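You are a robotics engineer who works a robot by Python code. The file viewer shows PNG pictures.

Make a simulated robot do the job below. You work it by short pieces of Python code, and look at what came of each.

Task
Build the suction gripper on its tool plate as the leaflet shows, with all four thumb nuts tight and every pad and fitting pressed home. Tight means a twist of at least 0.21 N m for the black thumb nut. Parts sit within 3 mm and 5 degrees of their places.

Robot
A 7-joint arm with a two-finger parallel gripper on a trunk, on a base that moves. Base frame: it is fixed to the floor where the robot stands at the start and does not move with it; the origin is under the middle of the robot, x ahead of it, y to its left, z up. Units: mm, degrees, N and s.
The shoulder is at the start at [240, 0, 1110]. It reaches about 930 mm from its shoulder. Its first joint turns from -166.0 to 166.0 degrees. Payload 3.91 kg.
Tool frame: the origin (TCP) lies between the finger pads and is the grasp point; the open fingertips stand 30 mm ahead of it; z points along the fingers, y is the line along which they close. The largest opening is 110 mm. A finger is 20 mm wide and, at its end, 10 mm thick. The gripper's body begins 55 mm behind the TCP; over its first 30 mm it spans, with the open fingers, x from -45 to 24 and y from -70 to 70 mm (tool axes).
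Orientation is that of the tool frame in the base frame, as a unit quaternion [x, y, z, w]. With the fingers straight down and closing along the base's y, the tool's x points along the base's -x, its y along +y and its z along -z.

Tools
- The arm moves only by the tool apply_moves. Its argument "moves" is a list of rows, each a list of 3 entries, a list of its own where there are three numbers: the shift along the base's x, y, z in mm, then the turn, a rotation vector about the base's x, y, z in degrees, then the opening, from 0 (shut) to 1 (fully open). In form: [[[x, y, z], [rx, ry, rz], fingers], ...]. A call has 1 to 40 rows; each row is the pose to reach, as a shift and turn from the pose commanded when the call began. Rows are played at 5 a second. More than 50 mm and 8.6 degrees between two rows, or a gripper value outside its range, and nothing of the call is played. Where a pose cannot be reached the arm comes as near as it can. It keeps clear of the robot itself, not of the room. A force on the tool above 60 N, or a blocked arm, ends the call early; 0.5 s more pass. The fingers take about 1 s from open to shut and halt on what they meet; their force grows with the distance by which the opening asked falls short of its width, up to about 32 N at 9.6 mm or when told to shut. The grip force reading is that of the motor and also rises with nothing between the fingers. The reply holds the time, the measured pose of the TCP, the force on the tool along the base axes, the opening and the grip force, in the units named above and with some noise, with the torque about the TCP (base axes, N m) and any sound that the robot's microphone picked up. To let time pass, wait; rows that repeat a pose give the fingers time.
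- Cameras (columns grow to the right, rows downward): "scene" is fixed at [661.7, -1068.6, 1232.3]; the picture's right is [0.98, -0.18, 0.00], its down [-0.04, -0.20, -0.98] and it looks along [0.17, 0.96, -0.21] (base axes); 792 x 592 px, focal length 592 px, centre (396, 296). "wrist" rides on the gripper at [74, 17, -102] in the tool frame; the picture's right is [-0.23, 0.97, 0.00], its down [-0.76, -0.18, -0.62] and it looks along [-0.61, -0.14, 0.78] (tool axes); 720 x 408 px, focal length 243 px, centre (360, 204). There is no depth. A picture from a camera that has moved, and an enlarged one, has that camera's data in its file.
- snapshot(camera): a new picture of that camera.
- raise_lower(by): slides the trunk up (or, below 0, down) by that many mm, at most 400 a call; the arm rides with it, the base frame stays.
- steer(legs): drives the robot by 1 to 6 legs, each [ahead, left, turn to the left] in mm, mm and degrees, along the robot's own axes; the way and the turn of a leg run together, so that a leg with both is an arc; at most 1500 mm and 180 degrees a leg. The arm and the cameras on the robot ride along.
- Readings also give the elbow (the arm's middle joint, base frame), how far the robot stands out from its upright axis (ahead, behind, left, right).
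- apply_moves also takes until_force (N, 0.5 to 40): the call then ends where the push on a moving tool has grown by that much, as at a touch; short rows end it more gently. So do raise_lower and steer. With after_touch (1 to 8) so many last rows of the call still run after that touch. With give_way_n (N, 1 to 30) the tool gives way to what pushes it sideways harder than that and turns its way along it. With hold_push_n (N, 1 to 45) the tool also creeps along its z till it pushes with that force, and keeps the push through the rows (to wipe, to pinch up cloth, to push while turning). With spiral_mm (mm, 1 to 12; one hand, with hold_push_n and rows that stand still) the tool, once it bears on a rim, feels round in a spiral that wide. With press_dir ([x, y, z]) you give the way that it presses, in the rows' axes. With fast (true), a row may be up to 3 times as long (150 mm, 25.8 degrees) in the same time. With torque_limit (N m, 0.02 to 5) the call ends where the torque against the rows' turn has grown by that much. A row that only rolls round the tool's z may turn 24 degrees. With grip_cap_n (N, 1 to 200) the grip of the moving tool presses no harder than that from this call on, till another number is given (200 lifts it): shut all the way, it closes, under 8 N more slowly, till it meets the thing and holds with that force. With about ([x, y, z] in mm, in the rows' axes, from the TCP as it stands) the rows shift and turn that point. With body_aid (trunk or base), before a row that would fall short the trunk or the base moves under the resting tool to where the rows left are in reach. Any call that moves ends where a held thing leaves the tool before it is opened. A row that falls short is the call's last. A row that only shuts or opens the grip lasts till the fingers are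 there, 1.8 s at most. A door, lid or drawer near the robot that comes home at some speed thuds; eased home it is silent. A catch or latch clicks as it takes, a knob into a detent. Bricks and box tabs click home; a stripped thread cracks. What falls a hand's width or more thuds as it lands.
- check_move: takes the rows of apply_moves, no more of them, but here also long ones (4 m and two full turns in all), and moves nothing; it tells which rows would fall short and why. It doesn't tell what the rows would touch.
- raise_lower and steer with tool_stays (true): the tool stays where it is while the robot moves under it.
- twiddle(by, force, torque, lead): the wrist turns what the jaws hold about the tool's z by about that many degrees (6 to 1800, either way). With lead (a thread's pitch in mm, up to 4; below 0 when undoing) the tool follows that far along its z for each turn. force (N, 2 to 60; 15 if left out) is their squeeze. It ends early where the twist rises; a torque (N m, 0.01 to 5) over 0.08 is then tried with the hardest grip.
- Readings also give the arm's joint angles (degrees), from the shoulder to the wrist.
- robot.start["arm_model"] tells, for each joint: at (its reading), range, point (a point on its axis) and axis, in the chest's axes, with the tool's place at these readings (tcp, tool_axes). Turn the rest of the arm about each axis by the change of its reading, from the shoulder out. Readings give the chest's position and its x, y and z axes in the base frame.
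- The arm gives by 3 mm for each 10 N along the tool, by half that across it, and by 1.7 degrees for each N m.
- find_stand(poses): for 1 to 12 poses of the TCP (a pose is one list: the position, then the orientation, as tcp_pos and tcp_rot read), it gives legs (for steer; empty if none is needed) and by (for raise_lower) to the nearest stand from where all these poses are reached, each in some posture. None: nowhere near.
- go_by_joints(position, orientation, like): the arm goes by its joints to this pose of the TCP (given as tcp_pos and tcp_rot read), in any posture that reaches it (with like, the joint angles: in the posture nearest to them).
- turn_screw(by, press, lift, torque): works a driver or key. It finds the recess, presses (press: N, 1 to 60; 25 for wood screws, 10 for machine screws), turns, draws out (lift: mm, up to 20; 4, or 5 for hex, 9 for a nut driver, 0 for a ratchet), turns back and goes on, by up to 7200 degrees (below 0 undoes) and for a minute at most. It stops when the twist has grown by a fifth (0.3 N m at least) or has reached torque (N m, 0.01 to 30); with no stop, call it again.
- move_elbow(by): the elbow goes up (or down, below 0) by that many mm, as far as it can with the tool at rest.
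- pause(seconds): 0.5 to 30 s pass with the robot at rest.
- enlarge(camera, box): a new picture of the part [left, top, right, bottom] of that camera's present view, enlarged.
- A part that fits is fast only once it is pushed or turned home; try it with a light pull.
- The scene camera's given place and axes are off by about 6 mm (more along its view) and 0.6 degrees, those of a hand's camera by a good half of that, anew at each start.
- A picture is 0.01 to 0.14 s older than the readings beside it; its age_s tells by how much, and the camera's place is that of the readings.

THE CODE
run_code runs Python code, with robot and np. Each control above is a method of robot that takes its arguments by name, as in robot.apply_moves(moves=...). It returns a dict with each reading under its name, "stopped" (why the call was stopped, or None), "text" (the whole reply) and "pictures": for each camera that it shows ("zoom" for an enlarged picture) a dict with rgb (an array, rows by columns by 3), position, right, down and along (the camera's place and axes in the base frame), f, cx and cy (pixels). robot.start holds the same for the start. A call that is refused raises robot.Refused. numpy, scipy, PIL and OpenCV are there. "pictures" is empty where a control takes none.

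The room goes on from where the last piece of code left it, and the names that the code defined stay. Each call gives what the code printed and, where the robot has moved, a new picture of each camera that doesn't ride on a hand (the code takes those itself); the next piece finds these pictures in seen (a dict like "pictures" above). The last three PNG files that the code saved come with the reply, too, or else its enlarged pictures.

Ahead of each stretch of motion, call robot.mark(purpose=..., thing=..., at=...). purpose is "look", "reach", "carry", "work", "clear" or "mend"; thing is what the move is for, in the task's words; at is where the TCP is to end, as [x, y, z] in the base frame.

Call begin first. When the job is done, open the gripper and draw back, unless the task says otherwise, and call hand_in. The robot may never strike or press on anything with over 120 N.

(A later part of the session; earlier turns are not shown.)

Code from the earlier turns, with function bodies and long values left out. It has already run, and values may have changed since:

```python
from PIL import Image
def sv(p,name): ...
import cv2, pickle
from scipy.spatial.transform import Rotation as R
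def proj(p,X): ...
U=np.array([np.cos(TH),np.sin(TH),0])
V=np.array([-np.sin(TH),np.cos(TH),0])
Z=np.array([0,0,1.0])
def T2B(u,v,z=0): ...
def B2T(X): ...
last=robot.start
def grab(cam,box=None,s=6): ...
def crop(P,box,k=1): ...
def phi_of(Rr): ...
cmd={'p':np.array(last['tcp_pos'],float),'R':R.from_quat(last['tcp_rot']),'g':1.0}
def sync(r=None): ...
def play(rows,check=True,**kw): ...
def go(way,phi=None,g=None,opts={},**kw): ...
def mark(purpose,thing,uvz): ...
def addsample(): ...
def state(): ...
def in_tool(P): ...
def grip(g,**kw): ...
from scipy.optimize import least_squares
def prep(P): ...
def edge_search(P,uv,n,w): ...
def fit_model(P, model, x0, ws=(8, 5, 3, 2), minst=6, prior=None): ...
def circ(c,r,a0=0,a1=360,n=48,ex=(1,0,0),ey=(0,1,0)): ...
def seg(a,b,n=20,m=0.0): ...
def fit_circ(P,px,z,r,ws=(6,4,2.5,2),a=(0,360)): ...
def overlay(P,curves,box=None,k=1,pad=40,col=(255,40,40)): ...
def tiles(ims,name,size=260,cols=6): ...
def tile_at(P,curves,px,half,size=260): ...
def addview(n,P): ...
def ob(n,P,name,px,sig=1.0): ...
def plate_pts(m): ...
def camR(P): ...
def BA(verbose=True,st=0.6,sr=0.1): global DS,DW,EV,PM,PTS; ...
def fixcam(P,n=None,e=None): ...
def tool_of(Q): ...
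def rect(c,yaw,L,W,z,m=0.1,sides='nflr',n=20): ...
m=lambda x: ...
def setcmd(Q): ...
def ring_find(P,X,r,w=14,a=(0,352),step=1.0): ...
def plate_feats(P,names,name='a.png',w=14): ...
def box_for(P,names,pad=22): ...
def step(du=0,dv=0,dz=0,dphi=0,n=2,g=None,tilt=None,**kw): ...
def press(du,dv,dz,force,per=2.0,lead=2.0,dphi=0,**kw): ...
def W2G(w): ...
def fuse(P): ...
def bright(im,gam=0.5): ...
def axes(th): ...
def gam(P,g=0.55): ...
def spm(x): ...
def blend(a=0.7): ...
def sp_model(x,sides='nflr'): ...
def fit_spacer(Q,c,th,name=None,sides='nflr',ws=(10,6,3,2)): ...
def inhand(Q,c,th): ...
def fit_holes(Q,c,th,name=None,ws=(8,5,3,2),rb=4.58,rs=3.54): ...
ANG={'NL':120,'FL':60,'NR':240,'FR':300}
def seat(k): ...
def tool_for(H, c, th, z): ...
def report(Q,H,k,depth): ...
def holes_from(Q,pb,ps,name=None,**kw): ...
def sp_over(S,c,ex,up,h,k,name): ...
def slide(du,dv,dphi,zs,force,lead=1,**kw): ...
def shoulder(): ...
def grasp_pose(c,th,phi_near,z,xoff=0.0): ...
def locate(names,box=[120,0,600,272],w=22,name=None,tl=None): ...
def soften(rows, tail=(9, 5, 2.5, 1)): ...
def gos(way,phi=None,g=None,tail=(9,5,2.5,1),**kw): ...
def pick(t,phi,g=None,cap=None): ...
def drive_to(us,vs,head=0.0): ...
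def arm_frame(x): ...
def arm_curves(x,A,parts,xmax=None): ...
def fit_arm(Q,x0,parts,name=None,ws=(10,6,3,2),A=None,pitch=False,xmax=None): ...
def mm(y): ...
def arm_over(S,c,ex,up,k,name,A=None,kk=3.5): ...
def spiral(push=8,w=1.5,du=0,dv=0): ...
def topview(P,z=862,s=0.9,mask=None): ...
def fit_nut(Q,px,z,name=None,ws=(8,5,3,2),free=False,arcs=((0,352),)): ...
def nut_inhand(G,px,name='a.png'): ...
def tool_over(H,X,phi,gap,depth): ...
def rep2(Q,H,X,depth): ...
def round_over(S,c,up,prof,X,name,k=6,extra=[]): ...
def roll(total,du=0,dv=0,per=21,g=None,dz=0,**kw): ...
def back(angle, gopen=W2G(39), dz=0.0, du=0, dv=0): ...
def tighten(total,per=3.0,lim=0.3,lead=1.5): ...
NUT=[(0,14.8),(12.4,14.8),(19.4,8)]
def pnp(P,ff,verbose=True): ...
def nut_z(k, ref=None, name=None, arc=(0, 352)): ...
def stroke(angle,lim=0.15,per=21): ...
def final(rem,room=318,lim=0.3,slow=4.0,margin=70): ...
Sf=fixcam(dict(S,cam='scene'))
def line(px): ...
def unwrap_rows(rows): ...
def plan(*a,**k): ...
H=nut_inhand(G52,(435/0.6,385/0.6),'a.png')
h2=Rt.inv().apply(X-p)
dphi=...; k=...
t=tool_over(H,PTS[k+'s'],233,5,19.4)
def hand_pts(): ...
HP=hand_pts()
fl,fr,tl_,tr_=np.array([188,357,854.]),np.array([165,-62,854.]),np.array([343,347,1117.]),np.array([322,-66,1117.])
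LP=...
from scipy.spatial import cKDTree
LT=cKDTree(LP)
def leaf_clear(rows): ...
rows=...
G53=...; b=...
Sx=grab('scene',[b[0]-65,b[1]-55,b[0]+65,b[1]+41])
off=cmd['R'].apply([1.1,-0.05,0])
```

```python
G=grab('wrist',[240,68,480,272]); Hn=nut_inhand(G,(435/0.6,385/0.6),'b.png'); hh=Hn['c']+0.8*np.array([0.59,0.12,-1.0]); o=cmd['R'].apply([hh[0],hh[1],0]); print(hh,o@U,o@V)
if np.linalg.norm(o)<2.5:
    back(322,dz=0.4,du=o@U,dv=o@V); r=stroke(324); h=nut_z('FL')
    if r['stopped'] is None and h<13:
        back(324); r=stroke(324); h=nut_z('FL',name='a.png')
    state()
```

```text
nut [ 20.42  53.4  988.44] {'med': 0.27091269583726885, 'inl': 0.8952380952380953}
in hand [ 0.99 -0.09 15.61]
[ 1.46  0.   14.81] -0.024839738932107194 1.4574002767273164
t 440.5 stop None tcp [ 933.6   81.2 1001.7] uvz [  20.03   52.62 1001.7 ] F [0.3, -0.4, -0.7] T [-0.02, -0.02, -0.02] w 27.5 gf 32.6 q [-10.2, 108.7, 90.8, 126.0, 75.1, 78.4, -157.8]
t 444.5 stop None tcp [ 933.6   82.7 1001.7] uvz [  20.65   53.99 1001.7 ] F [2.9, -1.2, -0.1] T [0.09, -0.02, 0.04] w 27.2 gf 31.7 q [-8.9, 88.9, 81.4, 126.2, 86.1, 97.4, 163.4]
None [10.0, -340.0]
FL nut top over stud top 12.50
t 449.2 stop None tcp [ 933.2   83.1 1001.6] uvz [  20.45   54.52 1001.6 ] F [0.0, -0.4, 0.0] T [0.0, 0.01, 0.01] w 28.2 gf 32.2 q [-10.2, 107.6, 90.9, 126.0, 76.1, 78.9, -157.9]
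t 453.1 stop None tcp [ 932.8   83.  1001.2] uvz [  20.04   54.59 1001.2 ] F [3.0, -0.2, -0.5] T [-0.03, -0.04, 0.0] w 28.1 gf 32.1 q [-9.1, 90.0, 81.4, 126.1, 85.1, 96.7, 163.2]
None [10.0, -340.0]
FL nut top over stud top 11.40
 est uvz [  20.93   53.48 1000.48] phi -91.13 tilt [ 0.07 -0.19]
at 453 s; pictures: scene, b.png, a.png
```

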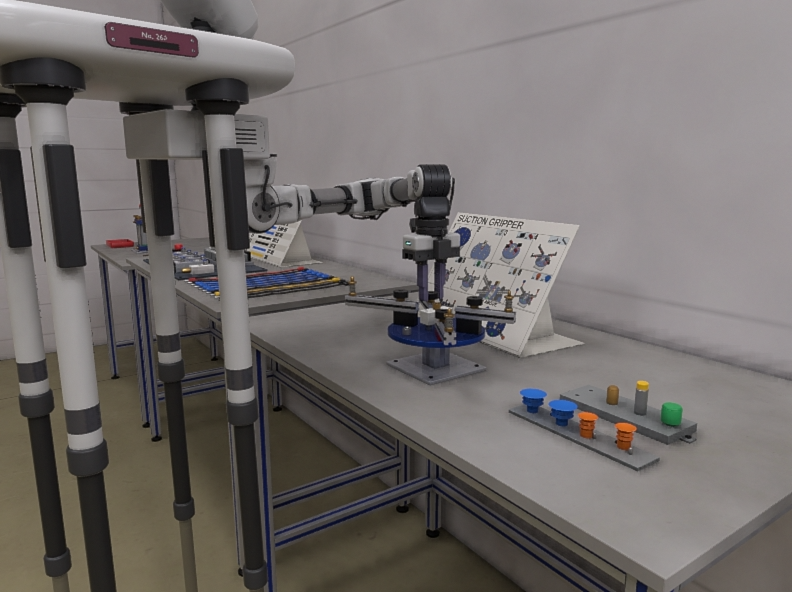

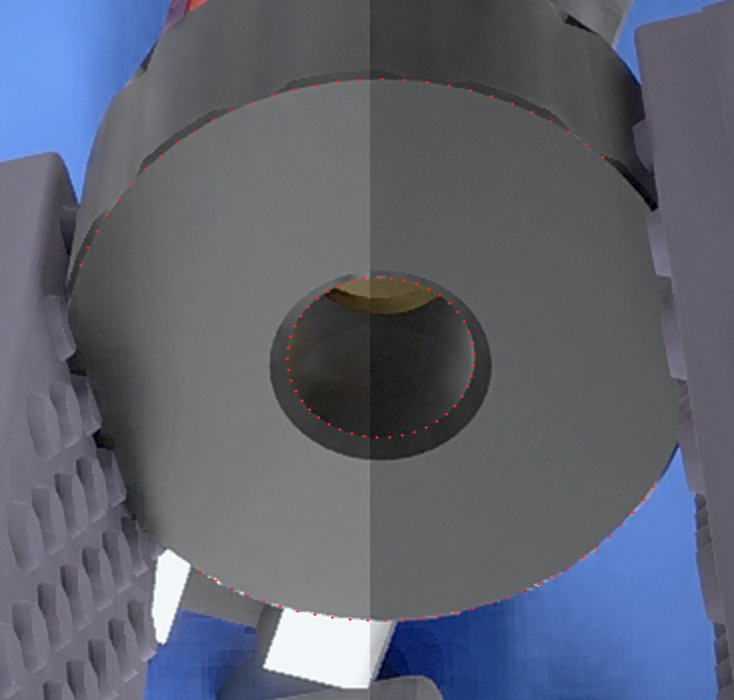

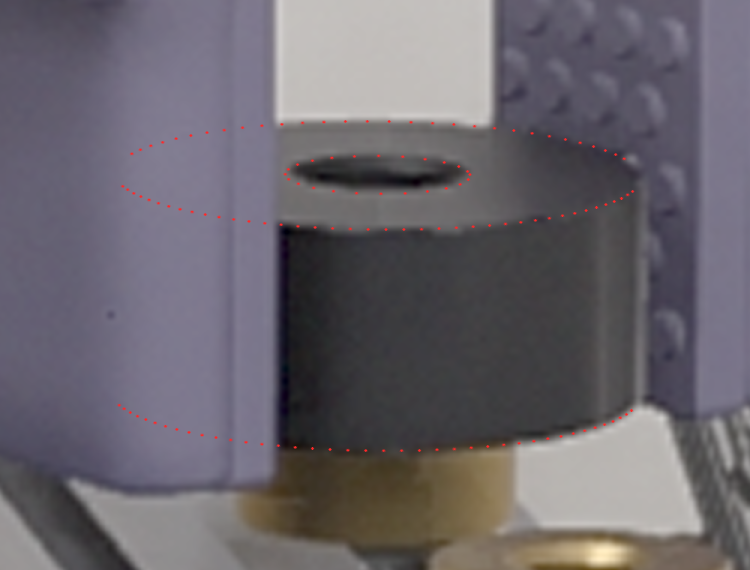

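```python
back(324,dz=0.4); r=stroke(324); h=nut_z('FL',name='a.png')
if r['stopped'] is None and 9.9<h<10.6:
    rem=(h-9.55)/1.25*360; print(rem); room=min(322,rem+75)
    back(room); r=final(rem,room=room,lim=0.32,margin=50)
    h=nut_z('FL',name='a.png')
Sx=grab('scene',[b[0]-65,b[1]-55,b[0]+65,b[1]+41]); sv(gam(Sx),'b.png'); state()
```

```text
t 458.0 stop None tcp [ 932.5   82.8 1001.4] uvz [  19.68   54.53 1001.4 ] F [2.0, -0.3, 0.0] T [0.01, 0.01, -0.01] w 28.8 gf 32.2 q [-10.3, 107.2, 90.3, 126.1, 76.3, 79.6, -158.3]
t 461.9 stop None tcp [933.5  81.4 999.1] uvz [ 20.02  52.84 999.1 ] F [-0.8, -2.9, 0.3] T [0.06, -0.05, 0.03] w 28.8 gf 32.1 q [-9.0, 88.4, 82.2, 126.3, 87.0, 97.1, 163.5]
None [0.0, -340.0]
FL nut top over stud top 10.30
215.99999999999645
t 466.2 stop None tcp [ 934.6   82.9 1001. ] uvz [  21.64   53.76 1001.  ] F [0.1, -0.9, 0.0] T [0.03, 0.01, 0.02] w 27.6 gf 32.1 q [-10.0, 100.6, 88.2, 126.2, 80.4, 85.3, -126.6]
t 473.5 stop stopped in row 24: the torque grew by the amount asked; the commanded pose is now the measured one tcp [935.1  83.6 999.4] uvz [ 22.38  54.19 999.4 ] F [1.1, 0.4, 0.5] T [0.03, -0.02, -0.14] w 26.9 gf 31.9 q [-9.4, 89.4, 83.9, 126.3, 86.9, 95.1, 96.2]
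turned 222.8 of 289.9999999999965 None
FL nut top over stud top 9.65
 est uvz [  20.78   53.82 1000.29] phi -23.85 tilt [-0.03 -0.21]
at 473 s; pictures: scene, a.png, b.png
```

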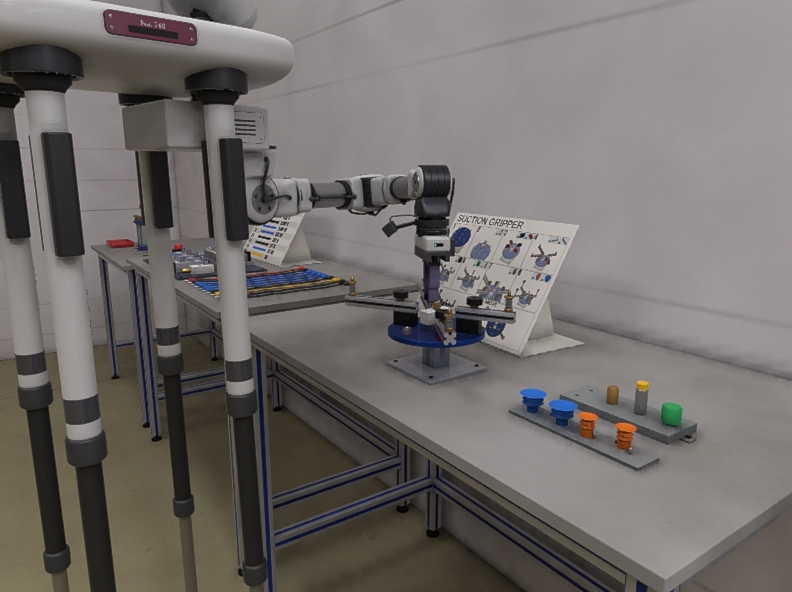

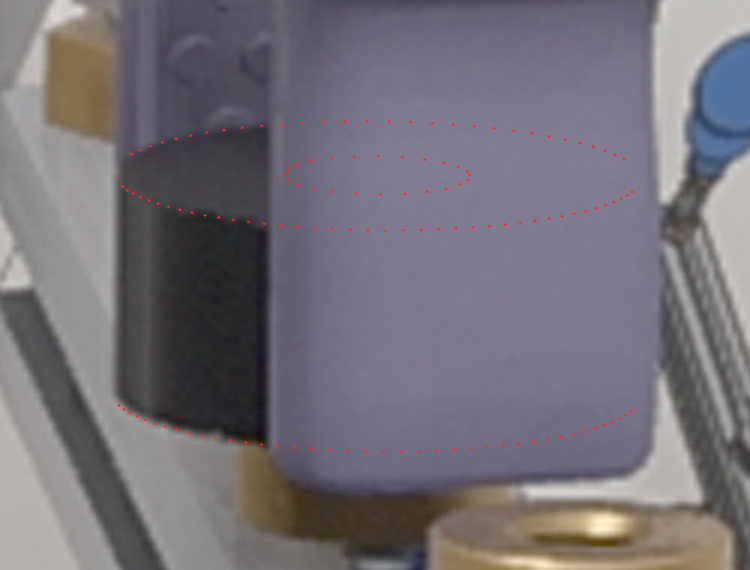

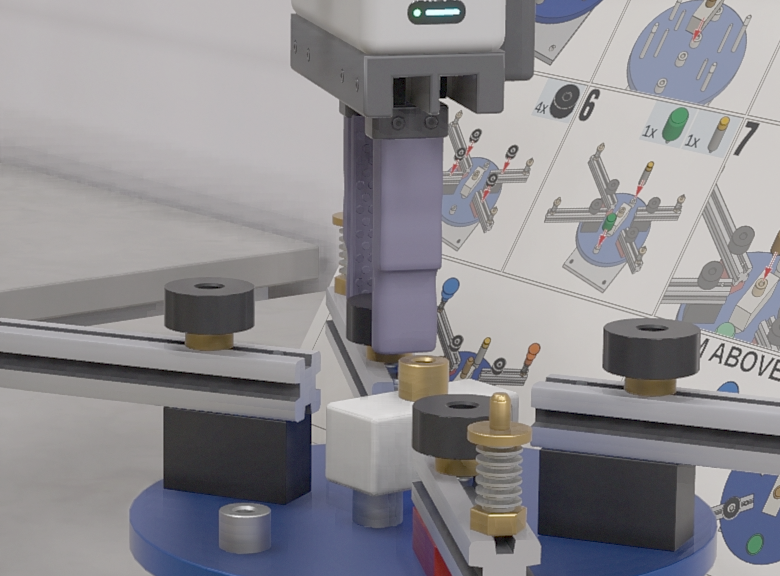

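```python
mark('clear','black thumb nut',(21,54,1075))
grip(W2G(46)); sync(); blend()
p0=B2T(cmd['p']); r=go([(p0[0],p0[1],1075)],phi=-10,turn=(0.4,1))
addsample()
G55=grab('wrist',[0,0,720,272]); sv(crop(G55,[0,0,4320,1632],0.35),'a.png')
h=nut_z('FL',name='b.png')
SG2=grab('scene',[330,250,540,390]); sv(gam(SG2,0.8),'c.png')
```

```text
t 474.2 stop None tcp [935.1  83.6 999.4] uvz [ 22.38  54.19 999.4 ] F [0.0, -0.2, 0.3] T [-0.01, -0.02, 0.03] w 46.2 gf 0.1 q [-9.4, 89.4, 83.9, 126.4, 86.9, 95.1, 96.2]
t 476.3 stop None tcp [ 933.5   83.3 1075.6] uvz [  20.8    54.58 1075.6 ] F [0.3, 0.3, 0.8] T [-0.05, -0.02, -0.04] w 46.2 gf 0.2 q [-9.4, 98.7, 76.7, 123.7, 75.3, 96.1, 83.1]
 meas-cmd [-1.14  0.07  0.6 ] [-0.    0.    0.18]
FL nut top over stud top 9.65
at 476 s; pictures: scene, a.png, b.png, c.png
```

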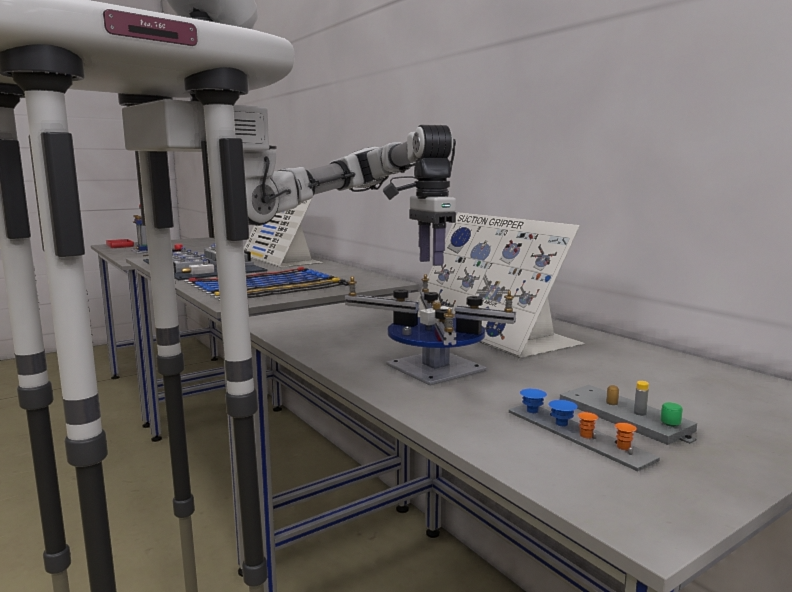

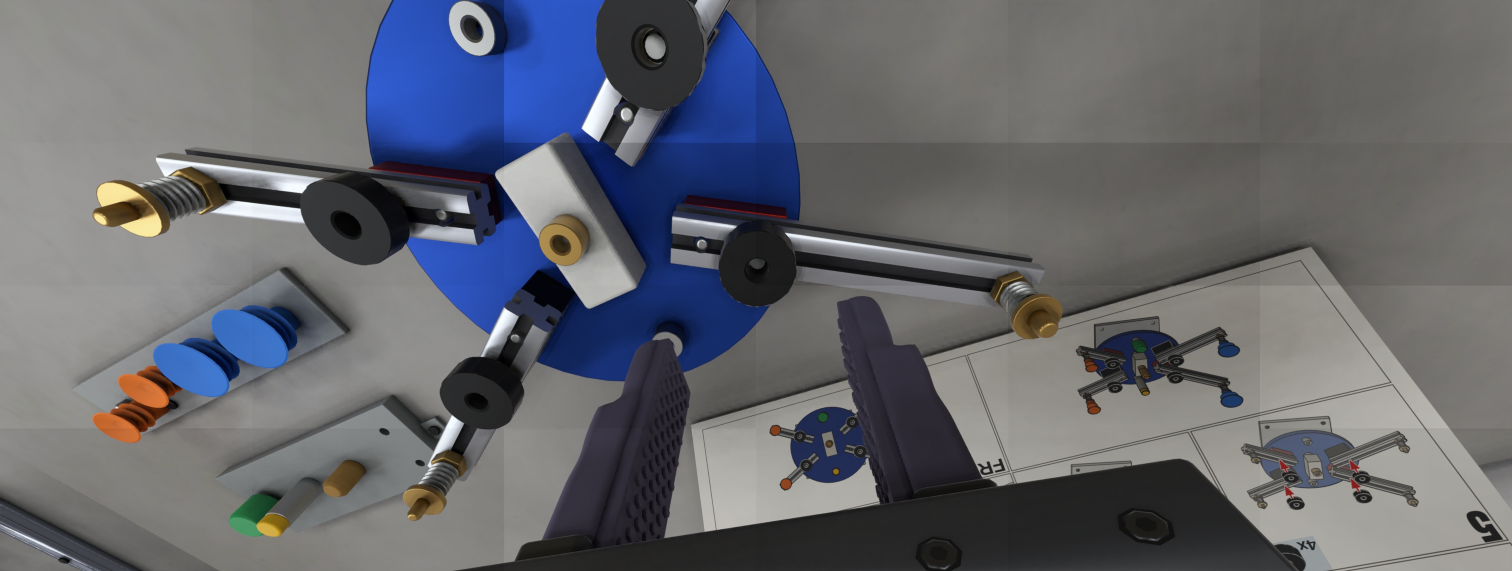

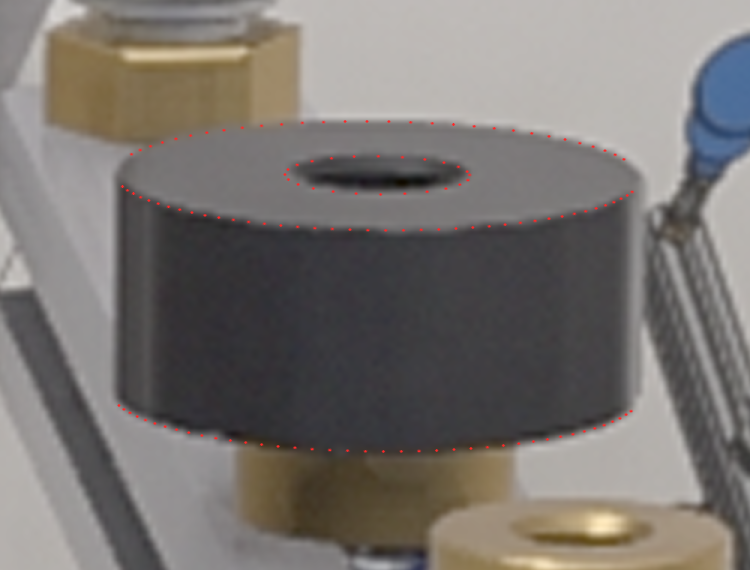

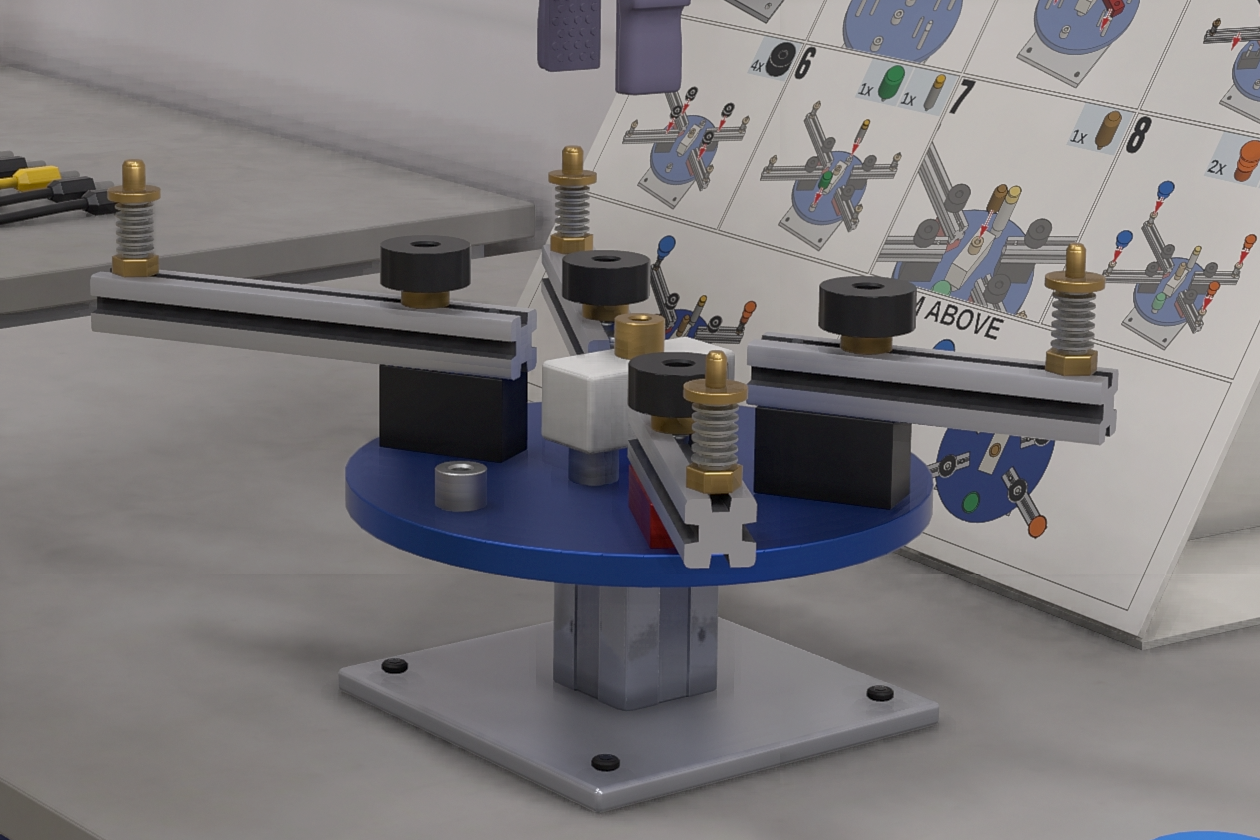

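```python
ff=plate_feats(G55,['sG','sB','NLp','NRp','FLp','FRp'],None,w=22); Q55=pnp(G55,{k_:f for k_,f in ff.items() if f['inl']>0.6})
print(B2T(tool_of(Q55)[0]))
PC=(PTS['sG']+PTS['sY'])/2
ims=[]
for k_ in ['NL','NR','FL','FR']:
    X0=PTS[k_+'s']+Z*9.6
    try:
        X=fit_nut(Q55,proj(Q55,X0),X0[2]); print(k_,B2T(X)-B2T(X0))
    except Exception as ex_: print(k_,ex_)
STEM={}
for k_ in ['NL','NR','FL','FR']:
    rr=185 if k_[1]=='L' else 140; a_=np.radians(ANG[k_]+0.62); zt=PTS[k_+'s'][2]-10.2
    c_=B2T(PC); STEM[k_]=T2B(c_[0]+rr*np.cos(a_),c_[1]+rr*np.sin(a_),zt+27.8); print(k_,B2T(STEM[k_]))
def stem_curves(X): return [circ(X,9,0,352,40),circ(X-Z*2.5,9,0,352,40),circ(X+Z*10.2,2,0,350,16),circ(X,3,0,350,16)]
Sg=gam(fixcam(SG2),0.8)
for k_ in ['NR','FL','FR']: ims.append(cv2.resize(overlay(Q55,stem_curves(STEM[k_]),k=2,pad=30),(420,420)))
ims.append(np.zeros((420,420,3),np.uint8))
for k_ in ['NR','FL','FR','NL']:
    b_=proj(Sg,STEM[k_]+Z*2); ims.append(overlay(Sg,stem_curves(STEM[k_]),box=[b_[0]-42,b_[1]-42,b_[0]+42,b_[1]+42],k=5)[:420,:420])
ims=[cv2.resize(i_,(420,420)) for i_ in ims]
Image.fromarray(np.vstack([np.hstack(ims[:4]),np.hstack(ims[4:])])).save('a.png')
```

```text
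sG [-3.33  9.85] 3.98 0.04 1.0
sB [-2.13  9.02] 3.99 0.05 1.0
NLp [-4.26  8.22] 1.78 0.44 0.64
NRp [-5.4   8.34] 1.78 0.27 0.78
FLp [-0.36 10.75] 1.75 0.34 0.67
FRp [-4.03  7.97] 1.73 0.27 0.8
pnp e [ 0.26 -1.11  0.03  0.02  0.01  0.04] res {'sG': [0.3, -0.4], 'sB': [-1.2, 0.1], 'NLp': [0.7, 1.2], 'NRp': [1.8, 0.3], 'FLp': [-1.4, -1.7], 'FRp': [1.1, 0.1]}
[  20.98   54.28 1074.58]
nut [-53.9   53.07 999.31] {'med': 0.3597428098410944, 'inl': 0.5866666666666667}
NL [ 0.09 -0.08  0.  ]
nut [-52.51 -76.92 985.31] {'med': 0.39722127550547, 'inl': 0.7733333333333333}
NR [ 0.06 -0.16  0.  ]
nut [ 21.22  53.91 985.31] {'med': 0.5624175453931817, 'inl': 0.5733333333333334}
FL [ 0.19 -0.06  0.  ]
nut [ 22.57 -76.08 999.31] {'med': 0.5642201358827235, 'inl': 0.7466666666666667}
FR [ 0.13 -0.14  0.  ]
NL [-110.    147.81 1007.31]
NR [ -84.46 -133.39  993.31]
FL [ 74.99 149.81 993.31]
FR [  55.54 -131.88 1007.31]
at 476 s; pictures: a.png
```

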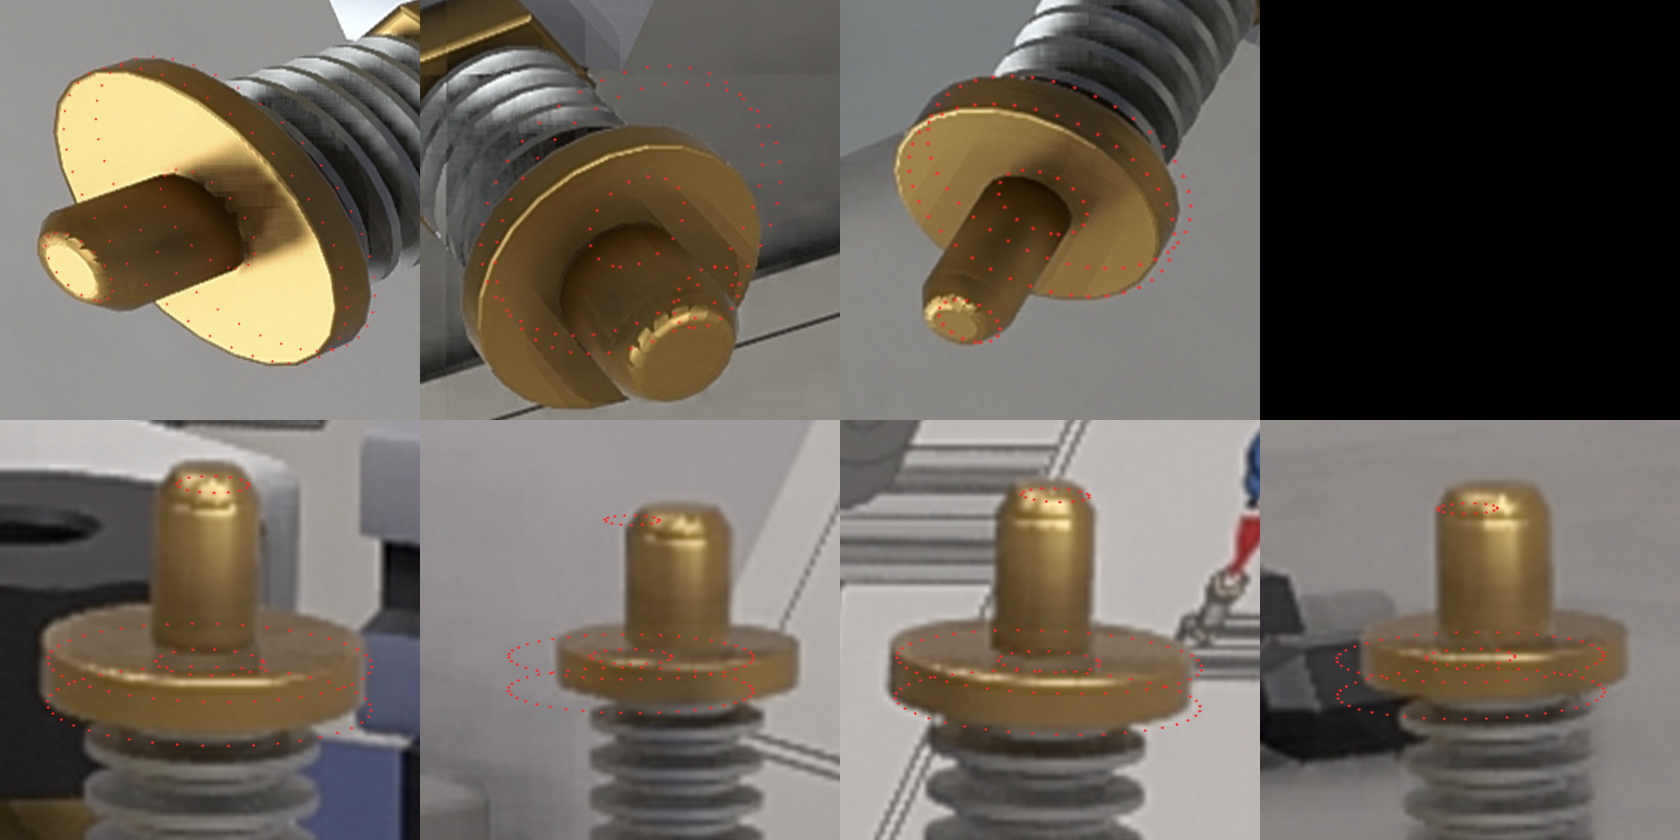

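```python
def fit_multi(views,model,x0,ws=(10,6,4,2.5,2),minst=5):
    # views: list of (P,scale); model(x,P)->polylines
    x=np.array(x0,float)
    for w in ws:
        D_=[]
        for P,ks in views:
            cur=[proj(P,c) for c in model(x,P)]; N=[]
            for c in cur:
                t_=np.gradient(c,axis=0); t_/=np.linalg.norm(t_,axis=1)[:,None]; N.append(np.stack([t_[:,1],-t_[:,0]],1))
            uv=np.vstack(cur); N=np.vstack(N); off,st=edge_search(P,uv,N,max(2,w*ks)); D_.append((P,N,uv+off[:,None]*N,(st>minst)*np.minimum(1,st/25)**0.5))
        res=lambda y: np.concatenate([((np.vstack([proj(P,c) for c in model(y,P)])-tg)*N).sum(1)*wt for P,N,tg,wt in D_])
        s=least_squares(res,x,loss='cauchy',f_scale=max(0.4,w/6)); x=s.x
    return x,float(np.median(np.abs(s.fun)))
def cyl_edges(P,X,r,z0,z1,n=10):
    d=P['position']-X; D_=np.linalg.norm(d[:2]); a0=np.arctan2(d[1],d[0]); da=np.arccos(r/D_) if D_>r else 0
    return [seg(X+r*np.array([np.cos(a0+s_*da),np.sin(a0+s_*da),0])+Z*z0,X+r*np.array([np.cos(a0+s_*da),np.sin(a0+s_*da),0])+Z*z1,n) for s_ in (1,-1)]
def az_of(P,X): d=P['position']-X; return np.degrees(np.arctan2(d[1],d[0]))
def stem_model(x,P):
    X=np.array(x[:3]); a=az_of(P,X)
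    return [circ(X-Z*0.3,8.95,a-85,a+85,30),circ(X-Z*0.3,8.95,a+95,a+145,10),circ(X-Z*0.3,8.95,a-145,a-95,10),circ(X-Z*2.9,8.95,a-80,a+80,24)]+cyl_edges(P,X,2.95,1,7.5)
ims=[]; STEMm={}
guess={'NR':(-0.3,0.2),'FR':(-0.7,-0.4),'FL':(2.9,-1.7),'NL':(3.2,1.9)}
ff53=plate_feats(G53,['sG','sY','sB'],None,w=22); Q53=pnp(G53,ff53,False)
for k_ in ['NR','FR','FL','NL']:
    X0=STEM[k_]+U*guess[k_][0]+V*guess[k_][1]+Z*0.9; Qw=Q55 if k_!='NL' else Q53
    try:
        x,q=fit_multi([(Qw,1),(Sg,0.4)],stem_model,X0)
        STEMm[k_]=x; d=B2T(x)-B2T(STEM[k_]); a_=np.radians(ANG[k_]+0.62)
        print(k_,B2T(x),'off',d,'radial %.2f tangential(ccw) %.2f'%(d[0]*np.cos(a_)+d[1]*np.sin(a_),-d[0]*np.sin(a_)+d[1]*np.cos(a_)),q)
    except Exception as ex_: print(k_,ex_); x=X0
    b_=proj(Sg,x+Z*2); ims.append(np.vstack([cv2.resize(overlay(Qw,stem_model(x,Qw),k=2,pad=30),(420,420)),cv2.resize(overlay(Sg,stem_model(x,Sg),box=[b_[0]-42,b_[1]-42,b_[0]+42,b_[1]+42],k=5),(420,420))]))
Image.fromarray(np.hstack(ims)).save('a.png')
```

```text
sG [-0.78  3.93] 3.94 0.07 1.0
sY [-3.64  4.95] 3.95 0.09 1.0
sB [-3.06  2.91] 3.94 0.16 0.76
NR [ -84.43 -133.12  994.34] off [0.03 0.27 1.03] radial -0.25 tangential(ccw) -0.11 0.5065875931109863
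FR [  54.85 -131.93 1008.46] off [-0.69 -0.05  1.16] radial -0.30 tangential(ccw) -0.62 0.39824239309366477
FL [ 77.96 147.96 994.52] off [ 2.97 -1.85  1.21] radial -0.16 tangential(ccw) -3.50 0.3702927699281769
NL [-107.93  148.59 1008.64] off [2.08 0.78 1.33] radial -0.38 tangential(ccw) -2.18 0.37541009679309717
at 476 s; pictures: a.png
```

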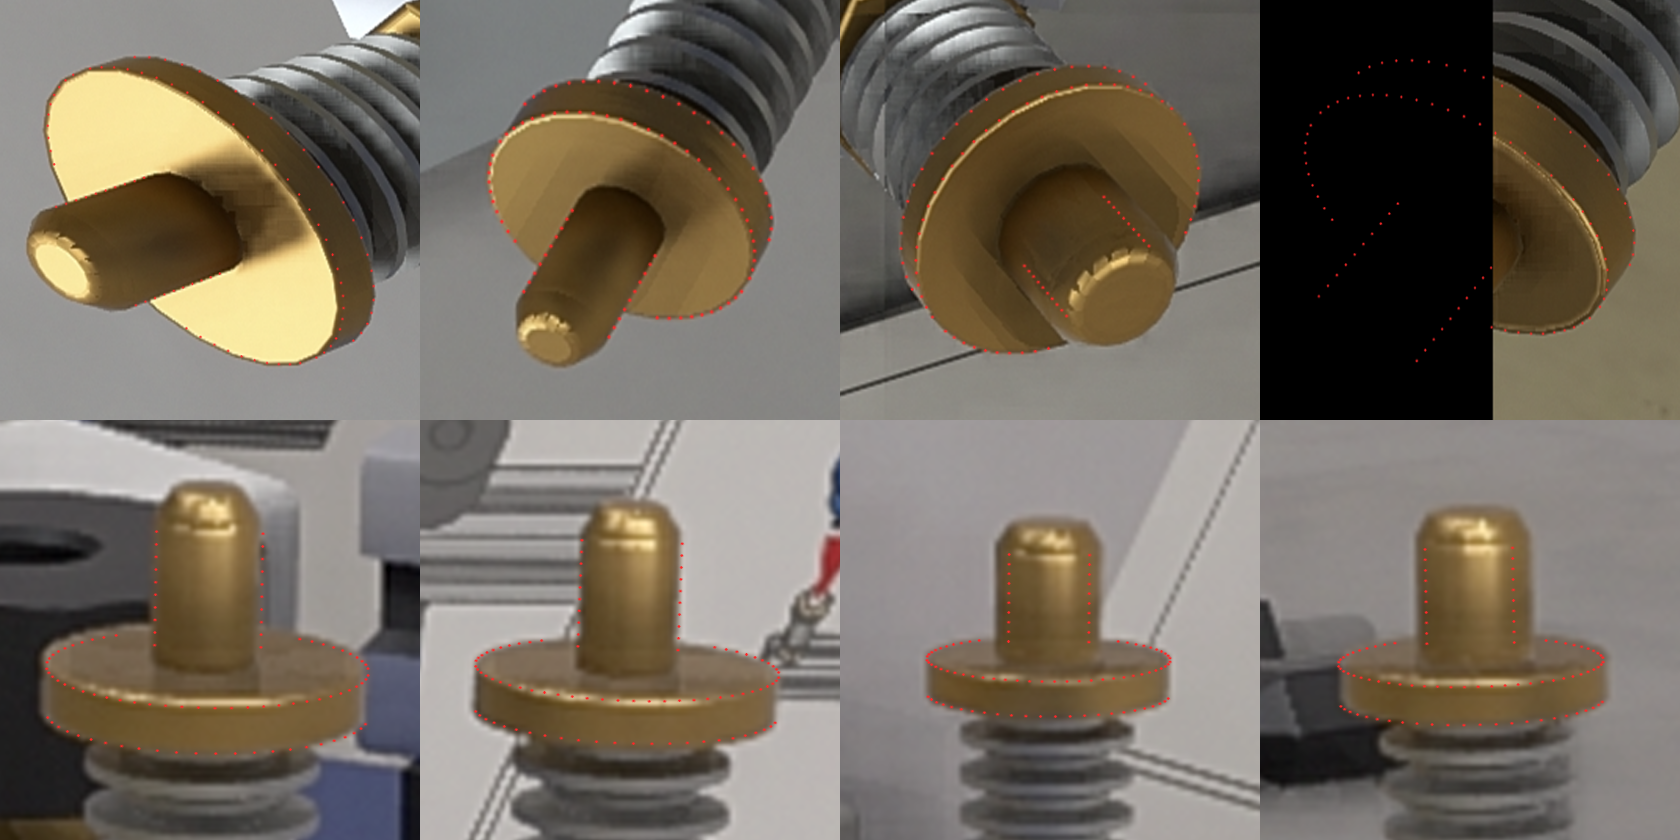

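```python
cu=B2T(PC); aF=np.radians(60.62); er=np.array([np.cos(aF),np.sin(aF),0]); et=np.array([-np.sin(aF),np.cos(aF),0])
t=np.array([cu[0],cu[1],982.0])+er*155+et*7.3; print(t)
mark('mend','arm',t+et*6)
r=gos([(t[0],t[1],1060),t],phi=60.6,turn=(0,0.62),rad=40,tail=(9,4,1.5))
if r:
    G56,Q=locate(['sG','sY','sB','NLp','FLp','NRp'],name='b.png'); p,Rt=tool_of(Q); d=B2T(p)-[cu[0],cu[1],0]; print('tool r,tau,z',d@er,d@et,d[2],phi_of(Rt))
    b=proj(Sf,STEMm['FL']); Sx=grab('scene',[b[0]-65,b[1]-48,b[0]+65,b[1]+48]); sv(gam(Sx),'a.png')
```

```text
[ 53.91 127.25 982.  ]
17 rows
t 480.1 stop None tcp [932.4 163.1 983.1] uvz [ 52.64 127.76 983.1 ] F [0.5, 0.1, -0.7] T [-0.03, -0.02, 0.01] w 46.2 gf 0.1 q [-23.4, 98.5, 90.9, 130.3, 84.1, 83.8, 22.3]
 meas-cmd [-1.37 -0.06  1.1 ] [-0.    0.    0.16]
sG out
sY out
sB out
NLp out
FLp out
NRp out
pnp e [ 0.39  0.24 -0.35  0.    0.    0.  ] res {}
tool r,tau,z 154.76221972739071 8.26947716959021 982.6759343186651 60.71033648528885
at 480 s; pictures: scene, b.png, a.png
```

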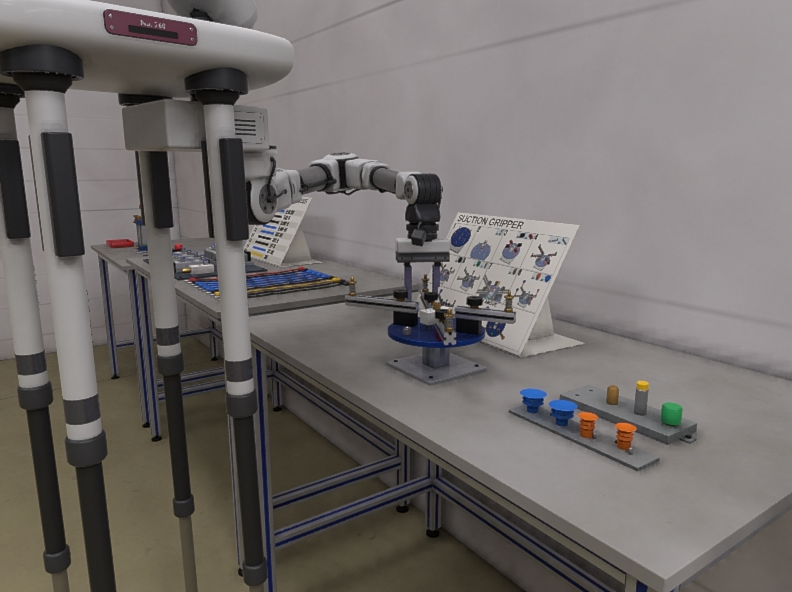

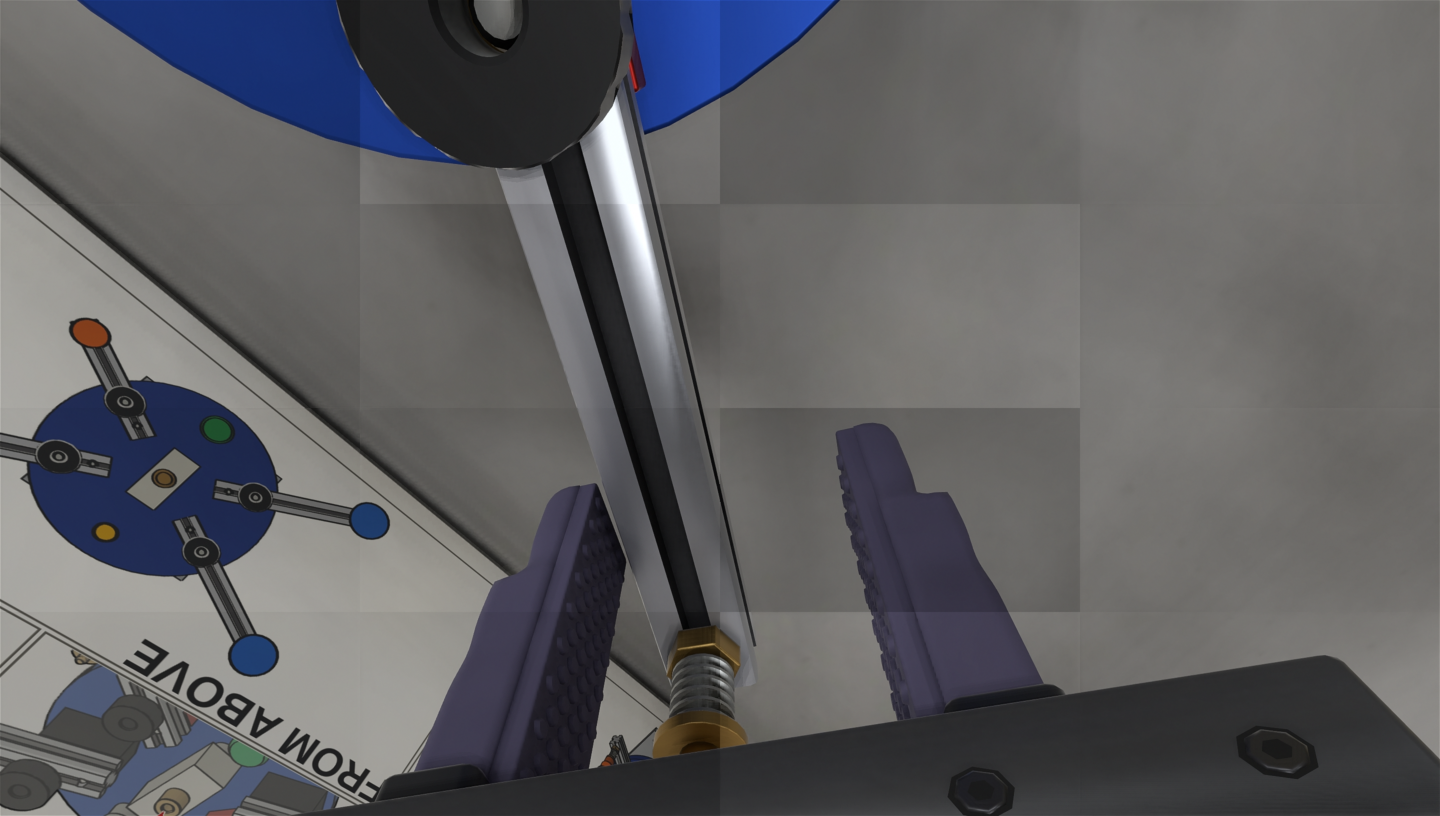

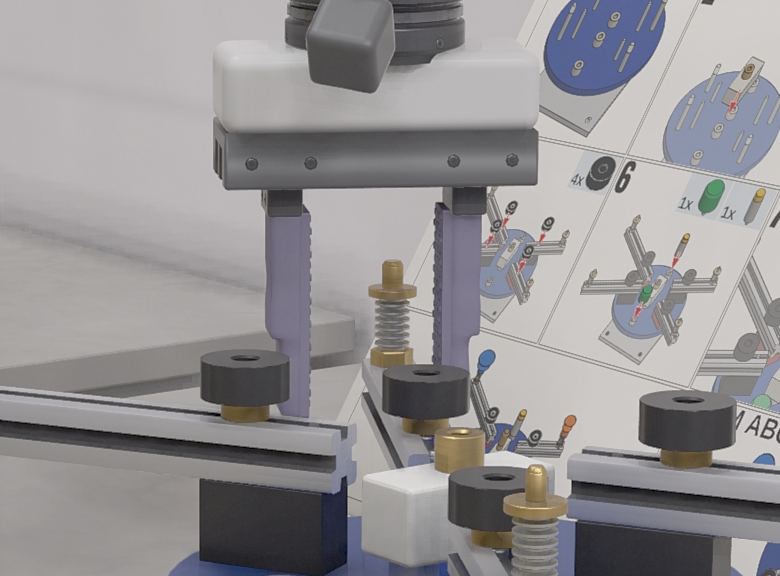

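```python
def stem_tau(k_,name=None):
    X0=STEMm[k_]; b_=proj(Sf,X0); S_=gam(fixcam(grab('scene',[b_[0]-65,b_[1]-48,b_[0]+65,b_[1]+48])),0.8)
    a_=np.radians(ANG[k_]+0.62); tv=-U*np.sin(a_)+V*np.cos(a_)
    best=None
    for t0_ in (0,1.5,3):
        x,q=fit_multi([(S_,0.4)],lambda y,P:stem_model(X0+tv*y[0]+Z*y[1],P)[:4],[t0_,0])
        if best is None or q<best[1]: best=(x,q)
    x,q=best; X=X0+tv*x[0]+Z*x[1]; print(k_,'tangential offset now %.2f'%((X-STEM[k_])@tv),'dz %.2f'%x[1],round(q,2))
    if name: Image.fromarray(overlay(S_,stem_model(X,S_)[:4]+[circ(STEM[k_]+Z*11.2,0.3,n=6)],k=6,pad=40)).save(name)
    return X
stem_tau('FL')
tv=U*et[0]+V*et[1]
rows=[[[float(x) for x in tv*s_],[0,0,0],cmd['g']] for s_ in [1.0]+list(np.arange(1.5,5.6,0.5))]
r=play(rows,until_force=9); X=stem_tau('FL','a.png'); F_=np.array(r['force']); print('F tang',F_@tv)
```

```text
FL tangential offset now -3.46 dz -0.00 0.3
t 482.3 stop None tcp [929.4 164.  981.4] uvz [ 50.27 129.81 981.4 ] F [4.9, -1.7, -0.1] T [-0.03, -0.07, -0.06] w 46.5 gf 2.4 q [-23.9, 98.6, 90.9, 131.2, 84.4, 83.6, 21.7]
 meas-cmd [ 1.11  0.35 -0.6 ] [-0.01 -0.32  0.16]
FL tangential offset now -2.02 dz -0.88 0.33
F tang -5.031282202798358
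at 482 s; pictures: scene, a.png
```

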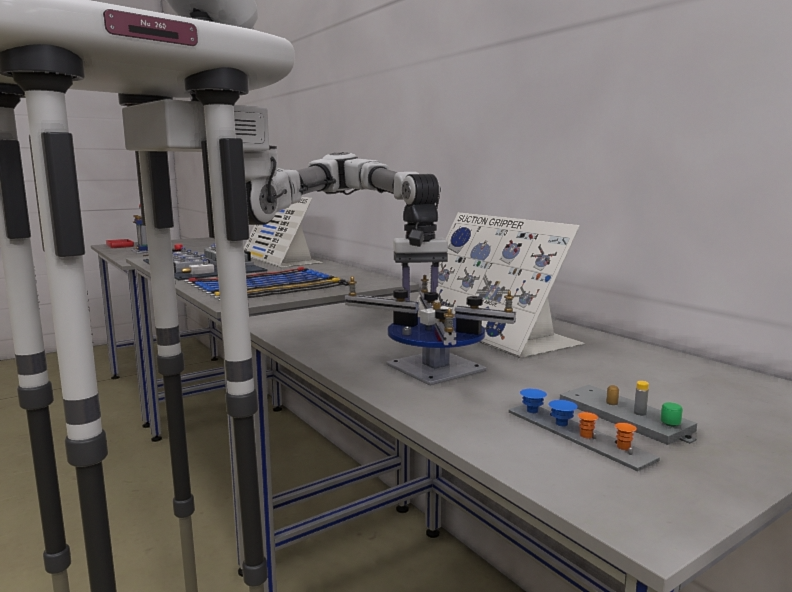

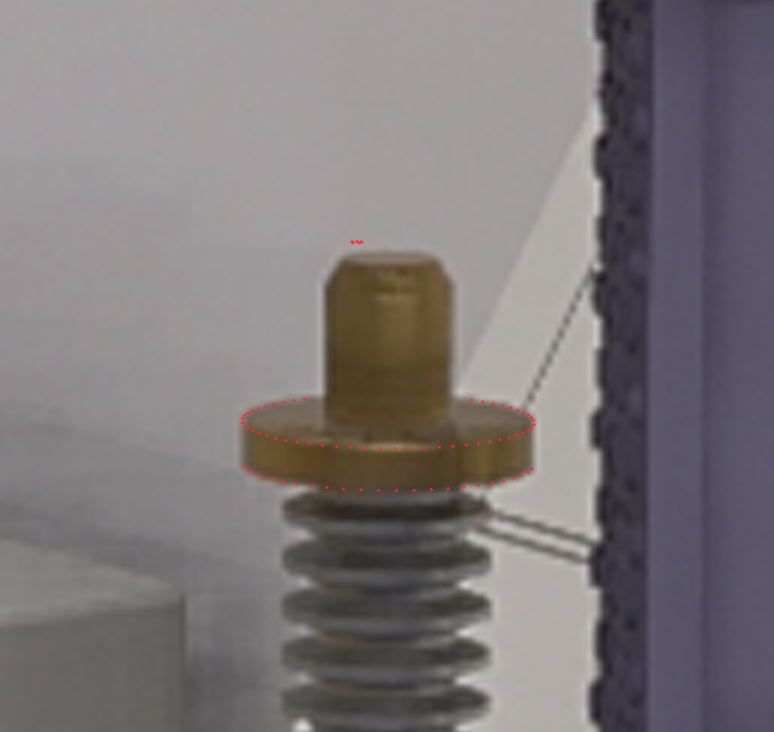

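```python
for i in range(2):
    r=robot.pause(seconds=1.0); print(r['mean force'],np.array(r['mean force'])@tv,r['torque'],r['tcp_pos']); X=stem_tau('FL','a.png')
last=r
Sx=grab('scene',[b[0]-65,b[1]-48,b[0]+65,b[1]+48]); sv(gam(Sx),'b.png'); h=nut_z('FL')
```

```text
[2.86, -0.66, -0.18] -2.9072067801906796 [-0.01, -0.01, -0.04] [927.7, 163.3, 982.4]
FL tangential offset now -0.53 dz -0.90 0.35
[1.45, -0.01, 0.5] -1.4451899163775725 [0.06, -0.01, 0.0] [927.4, 163.3, 982.4]
FL tangential offset now 0.12 dz -0.89 0.27
FL nut top over stud top 9.65
at 484 s; pictures: scene, a.png, b.png
```

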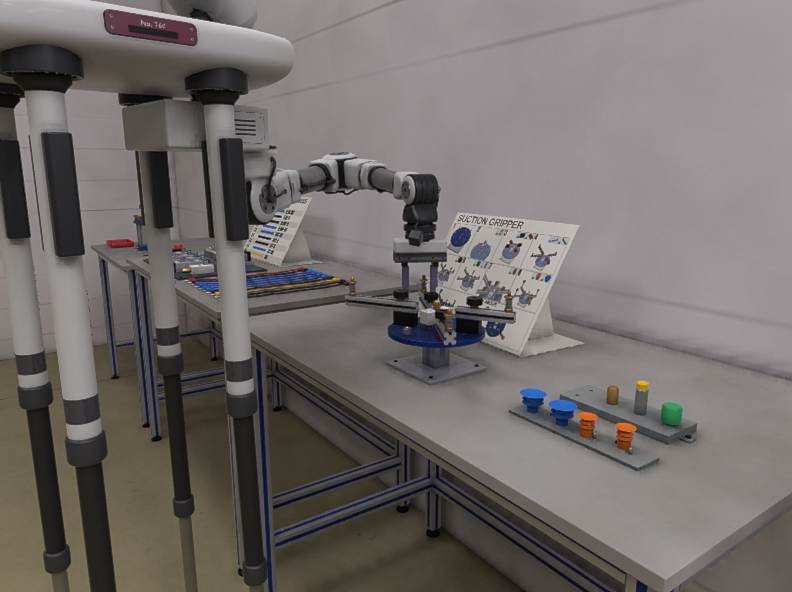

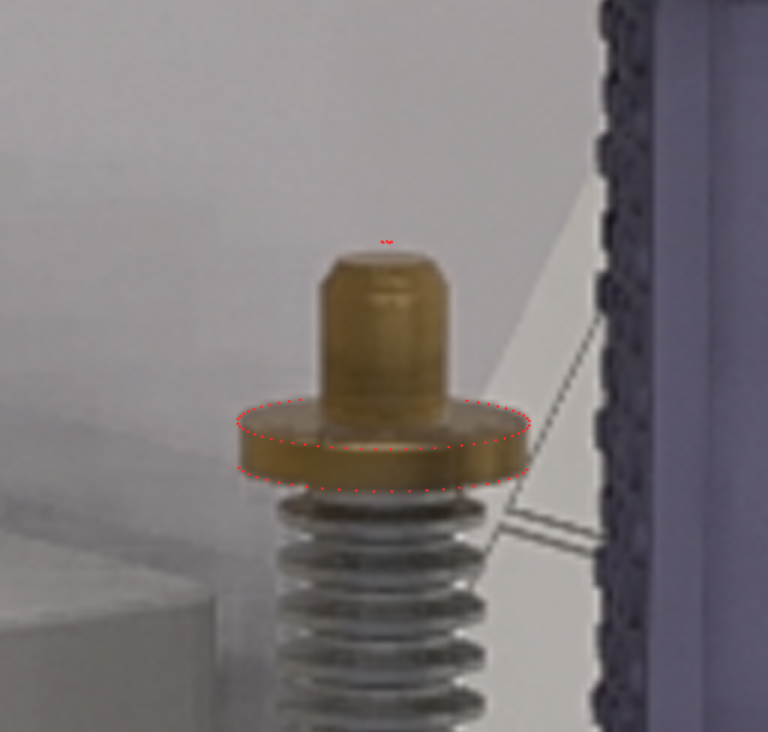

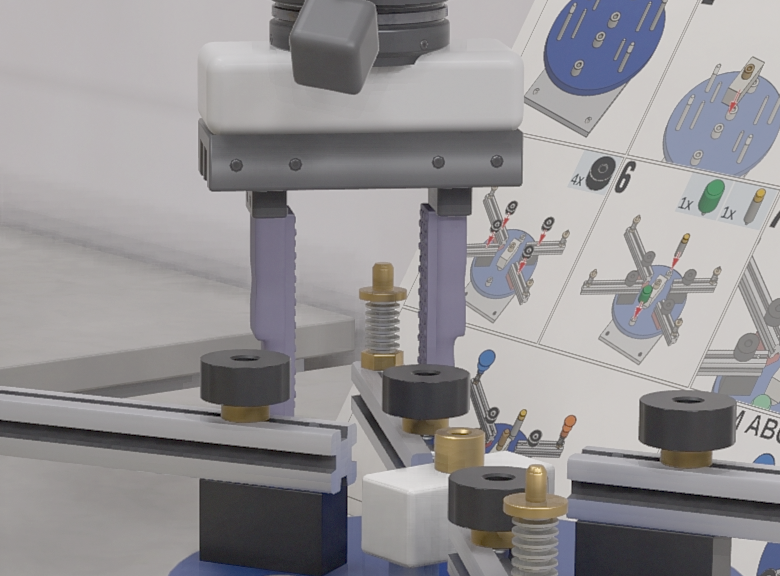

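```python
r=play([[[float(x) for x in -tv*s_],[0,0,0],cmd['g']] for s_ in (2,5)]); X=stem_tau('FL','a.png')
G57=grab('wrist',[120,0,600,272])
def rectify(Q,X,half=18,n=540):
    g=np.linspace(-half,half,n); uu,vv=np.meshgrid(g,-g); Xs=X+uu[...,None]*U+vv[...,None]*V; uv=proj(Q,Xs.reshape(-1,3)).reshape(n,n,2).astype(np.float32)
    return cv2.remap(bright(Q['rgb'],0.45),uv[...,0]-0.5,uv[...,1]-0.5,cv2.INTER_LINEAR)
Xn=PTS['FLs']+Z*9.6; ims=[]
for Gk in (Q55,fuse(G56),fuse(G57)): ims.append(rectify(Gk,Xn))
Image.fromarray(np.hstack(ims)).save('b.png')
```

```text
t 485.1 stop None tcp [931.7 163.8 982. ] uvz [ 52.29 128.68 982.  ] F [-0.6, 0.3, 0.3] T [-0.03, 0.05, 0.0] w 46.0 gf 0.0 q [-23.4, 98.5, 91.0, 130.4, 84.1, 83.8, 22.2]
 meas-cmd [-1.57  0.6  -0.  ] [-0.08  0.08  0.07]
FL tangential offset now 0.18 dz 0.01 0.36
at 485 s; pictures: scene, a.png, b.png
```

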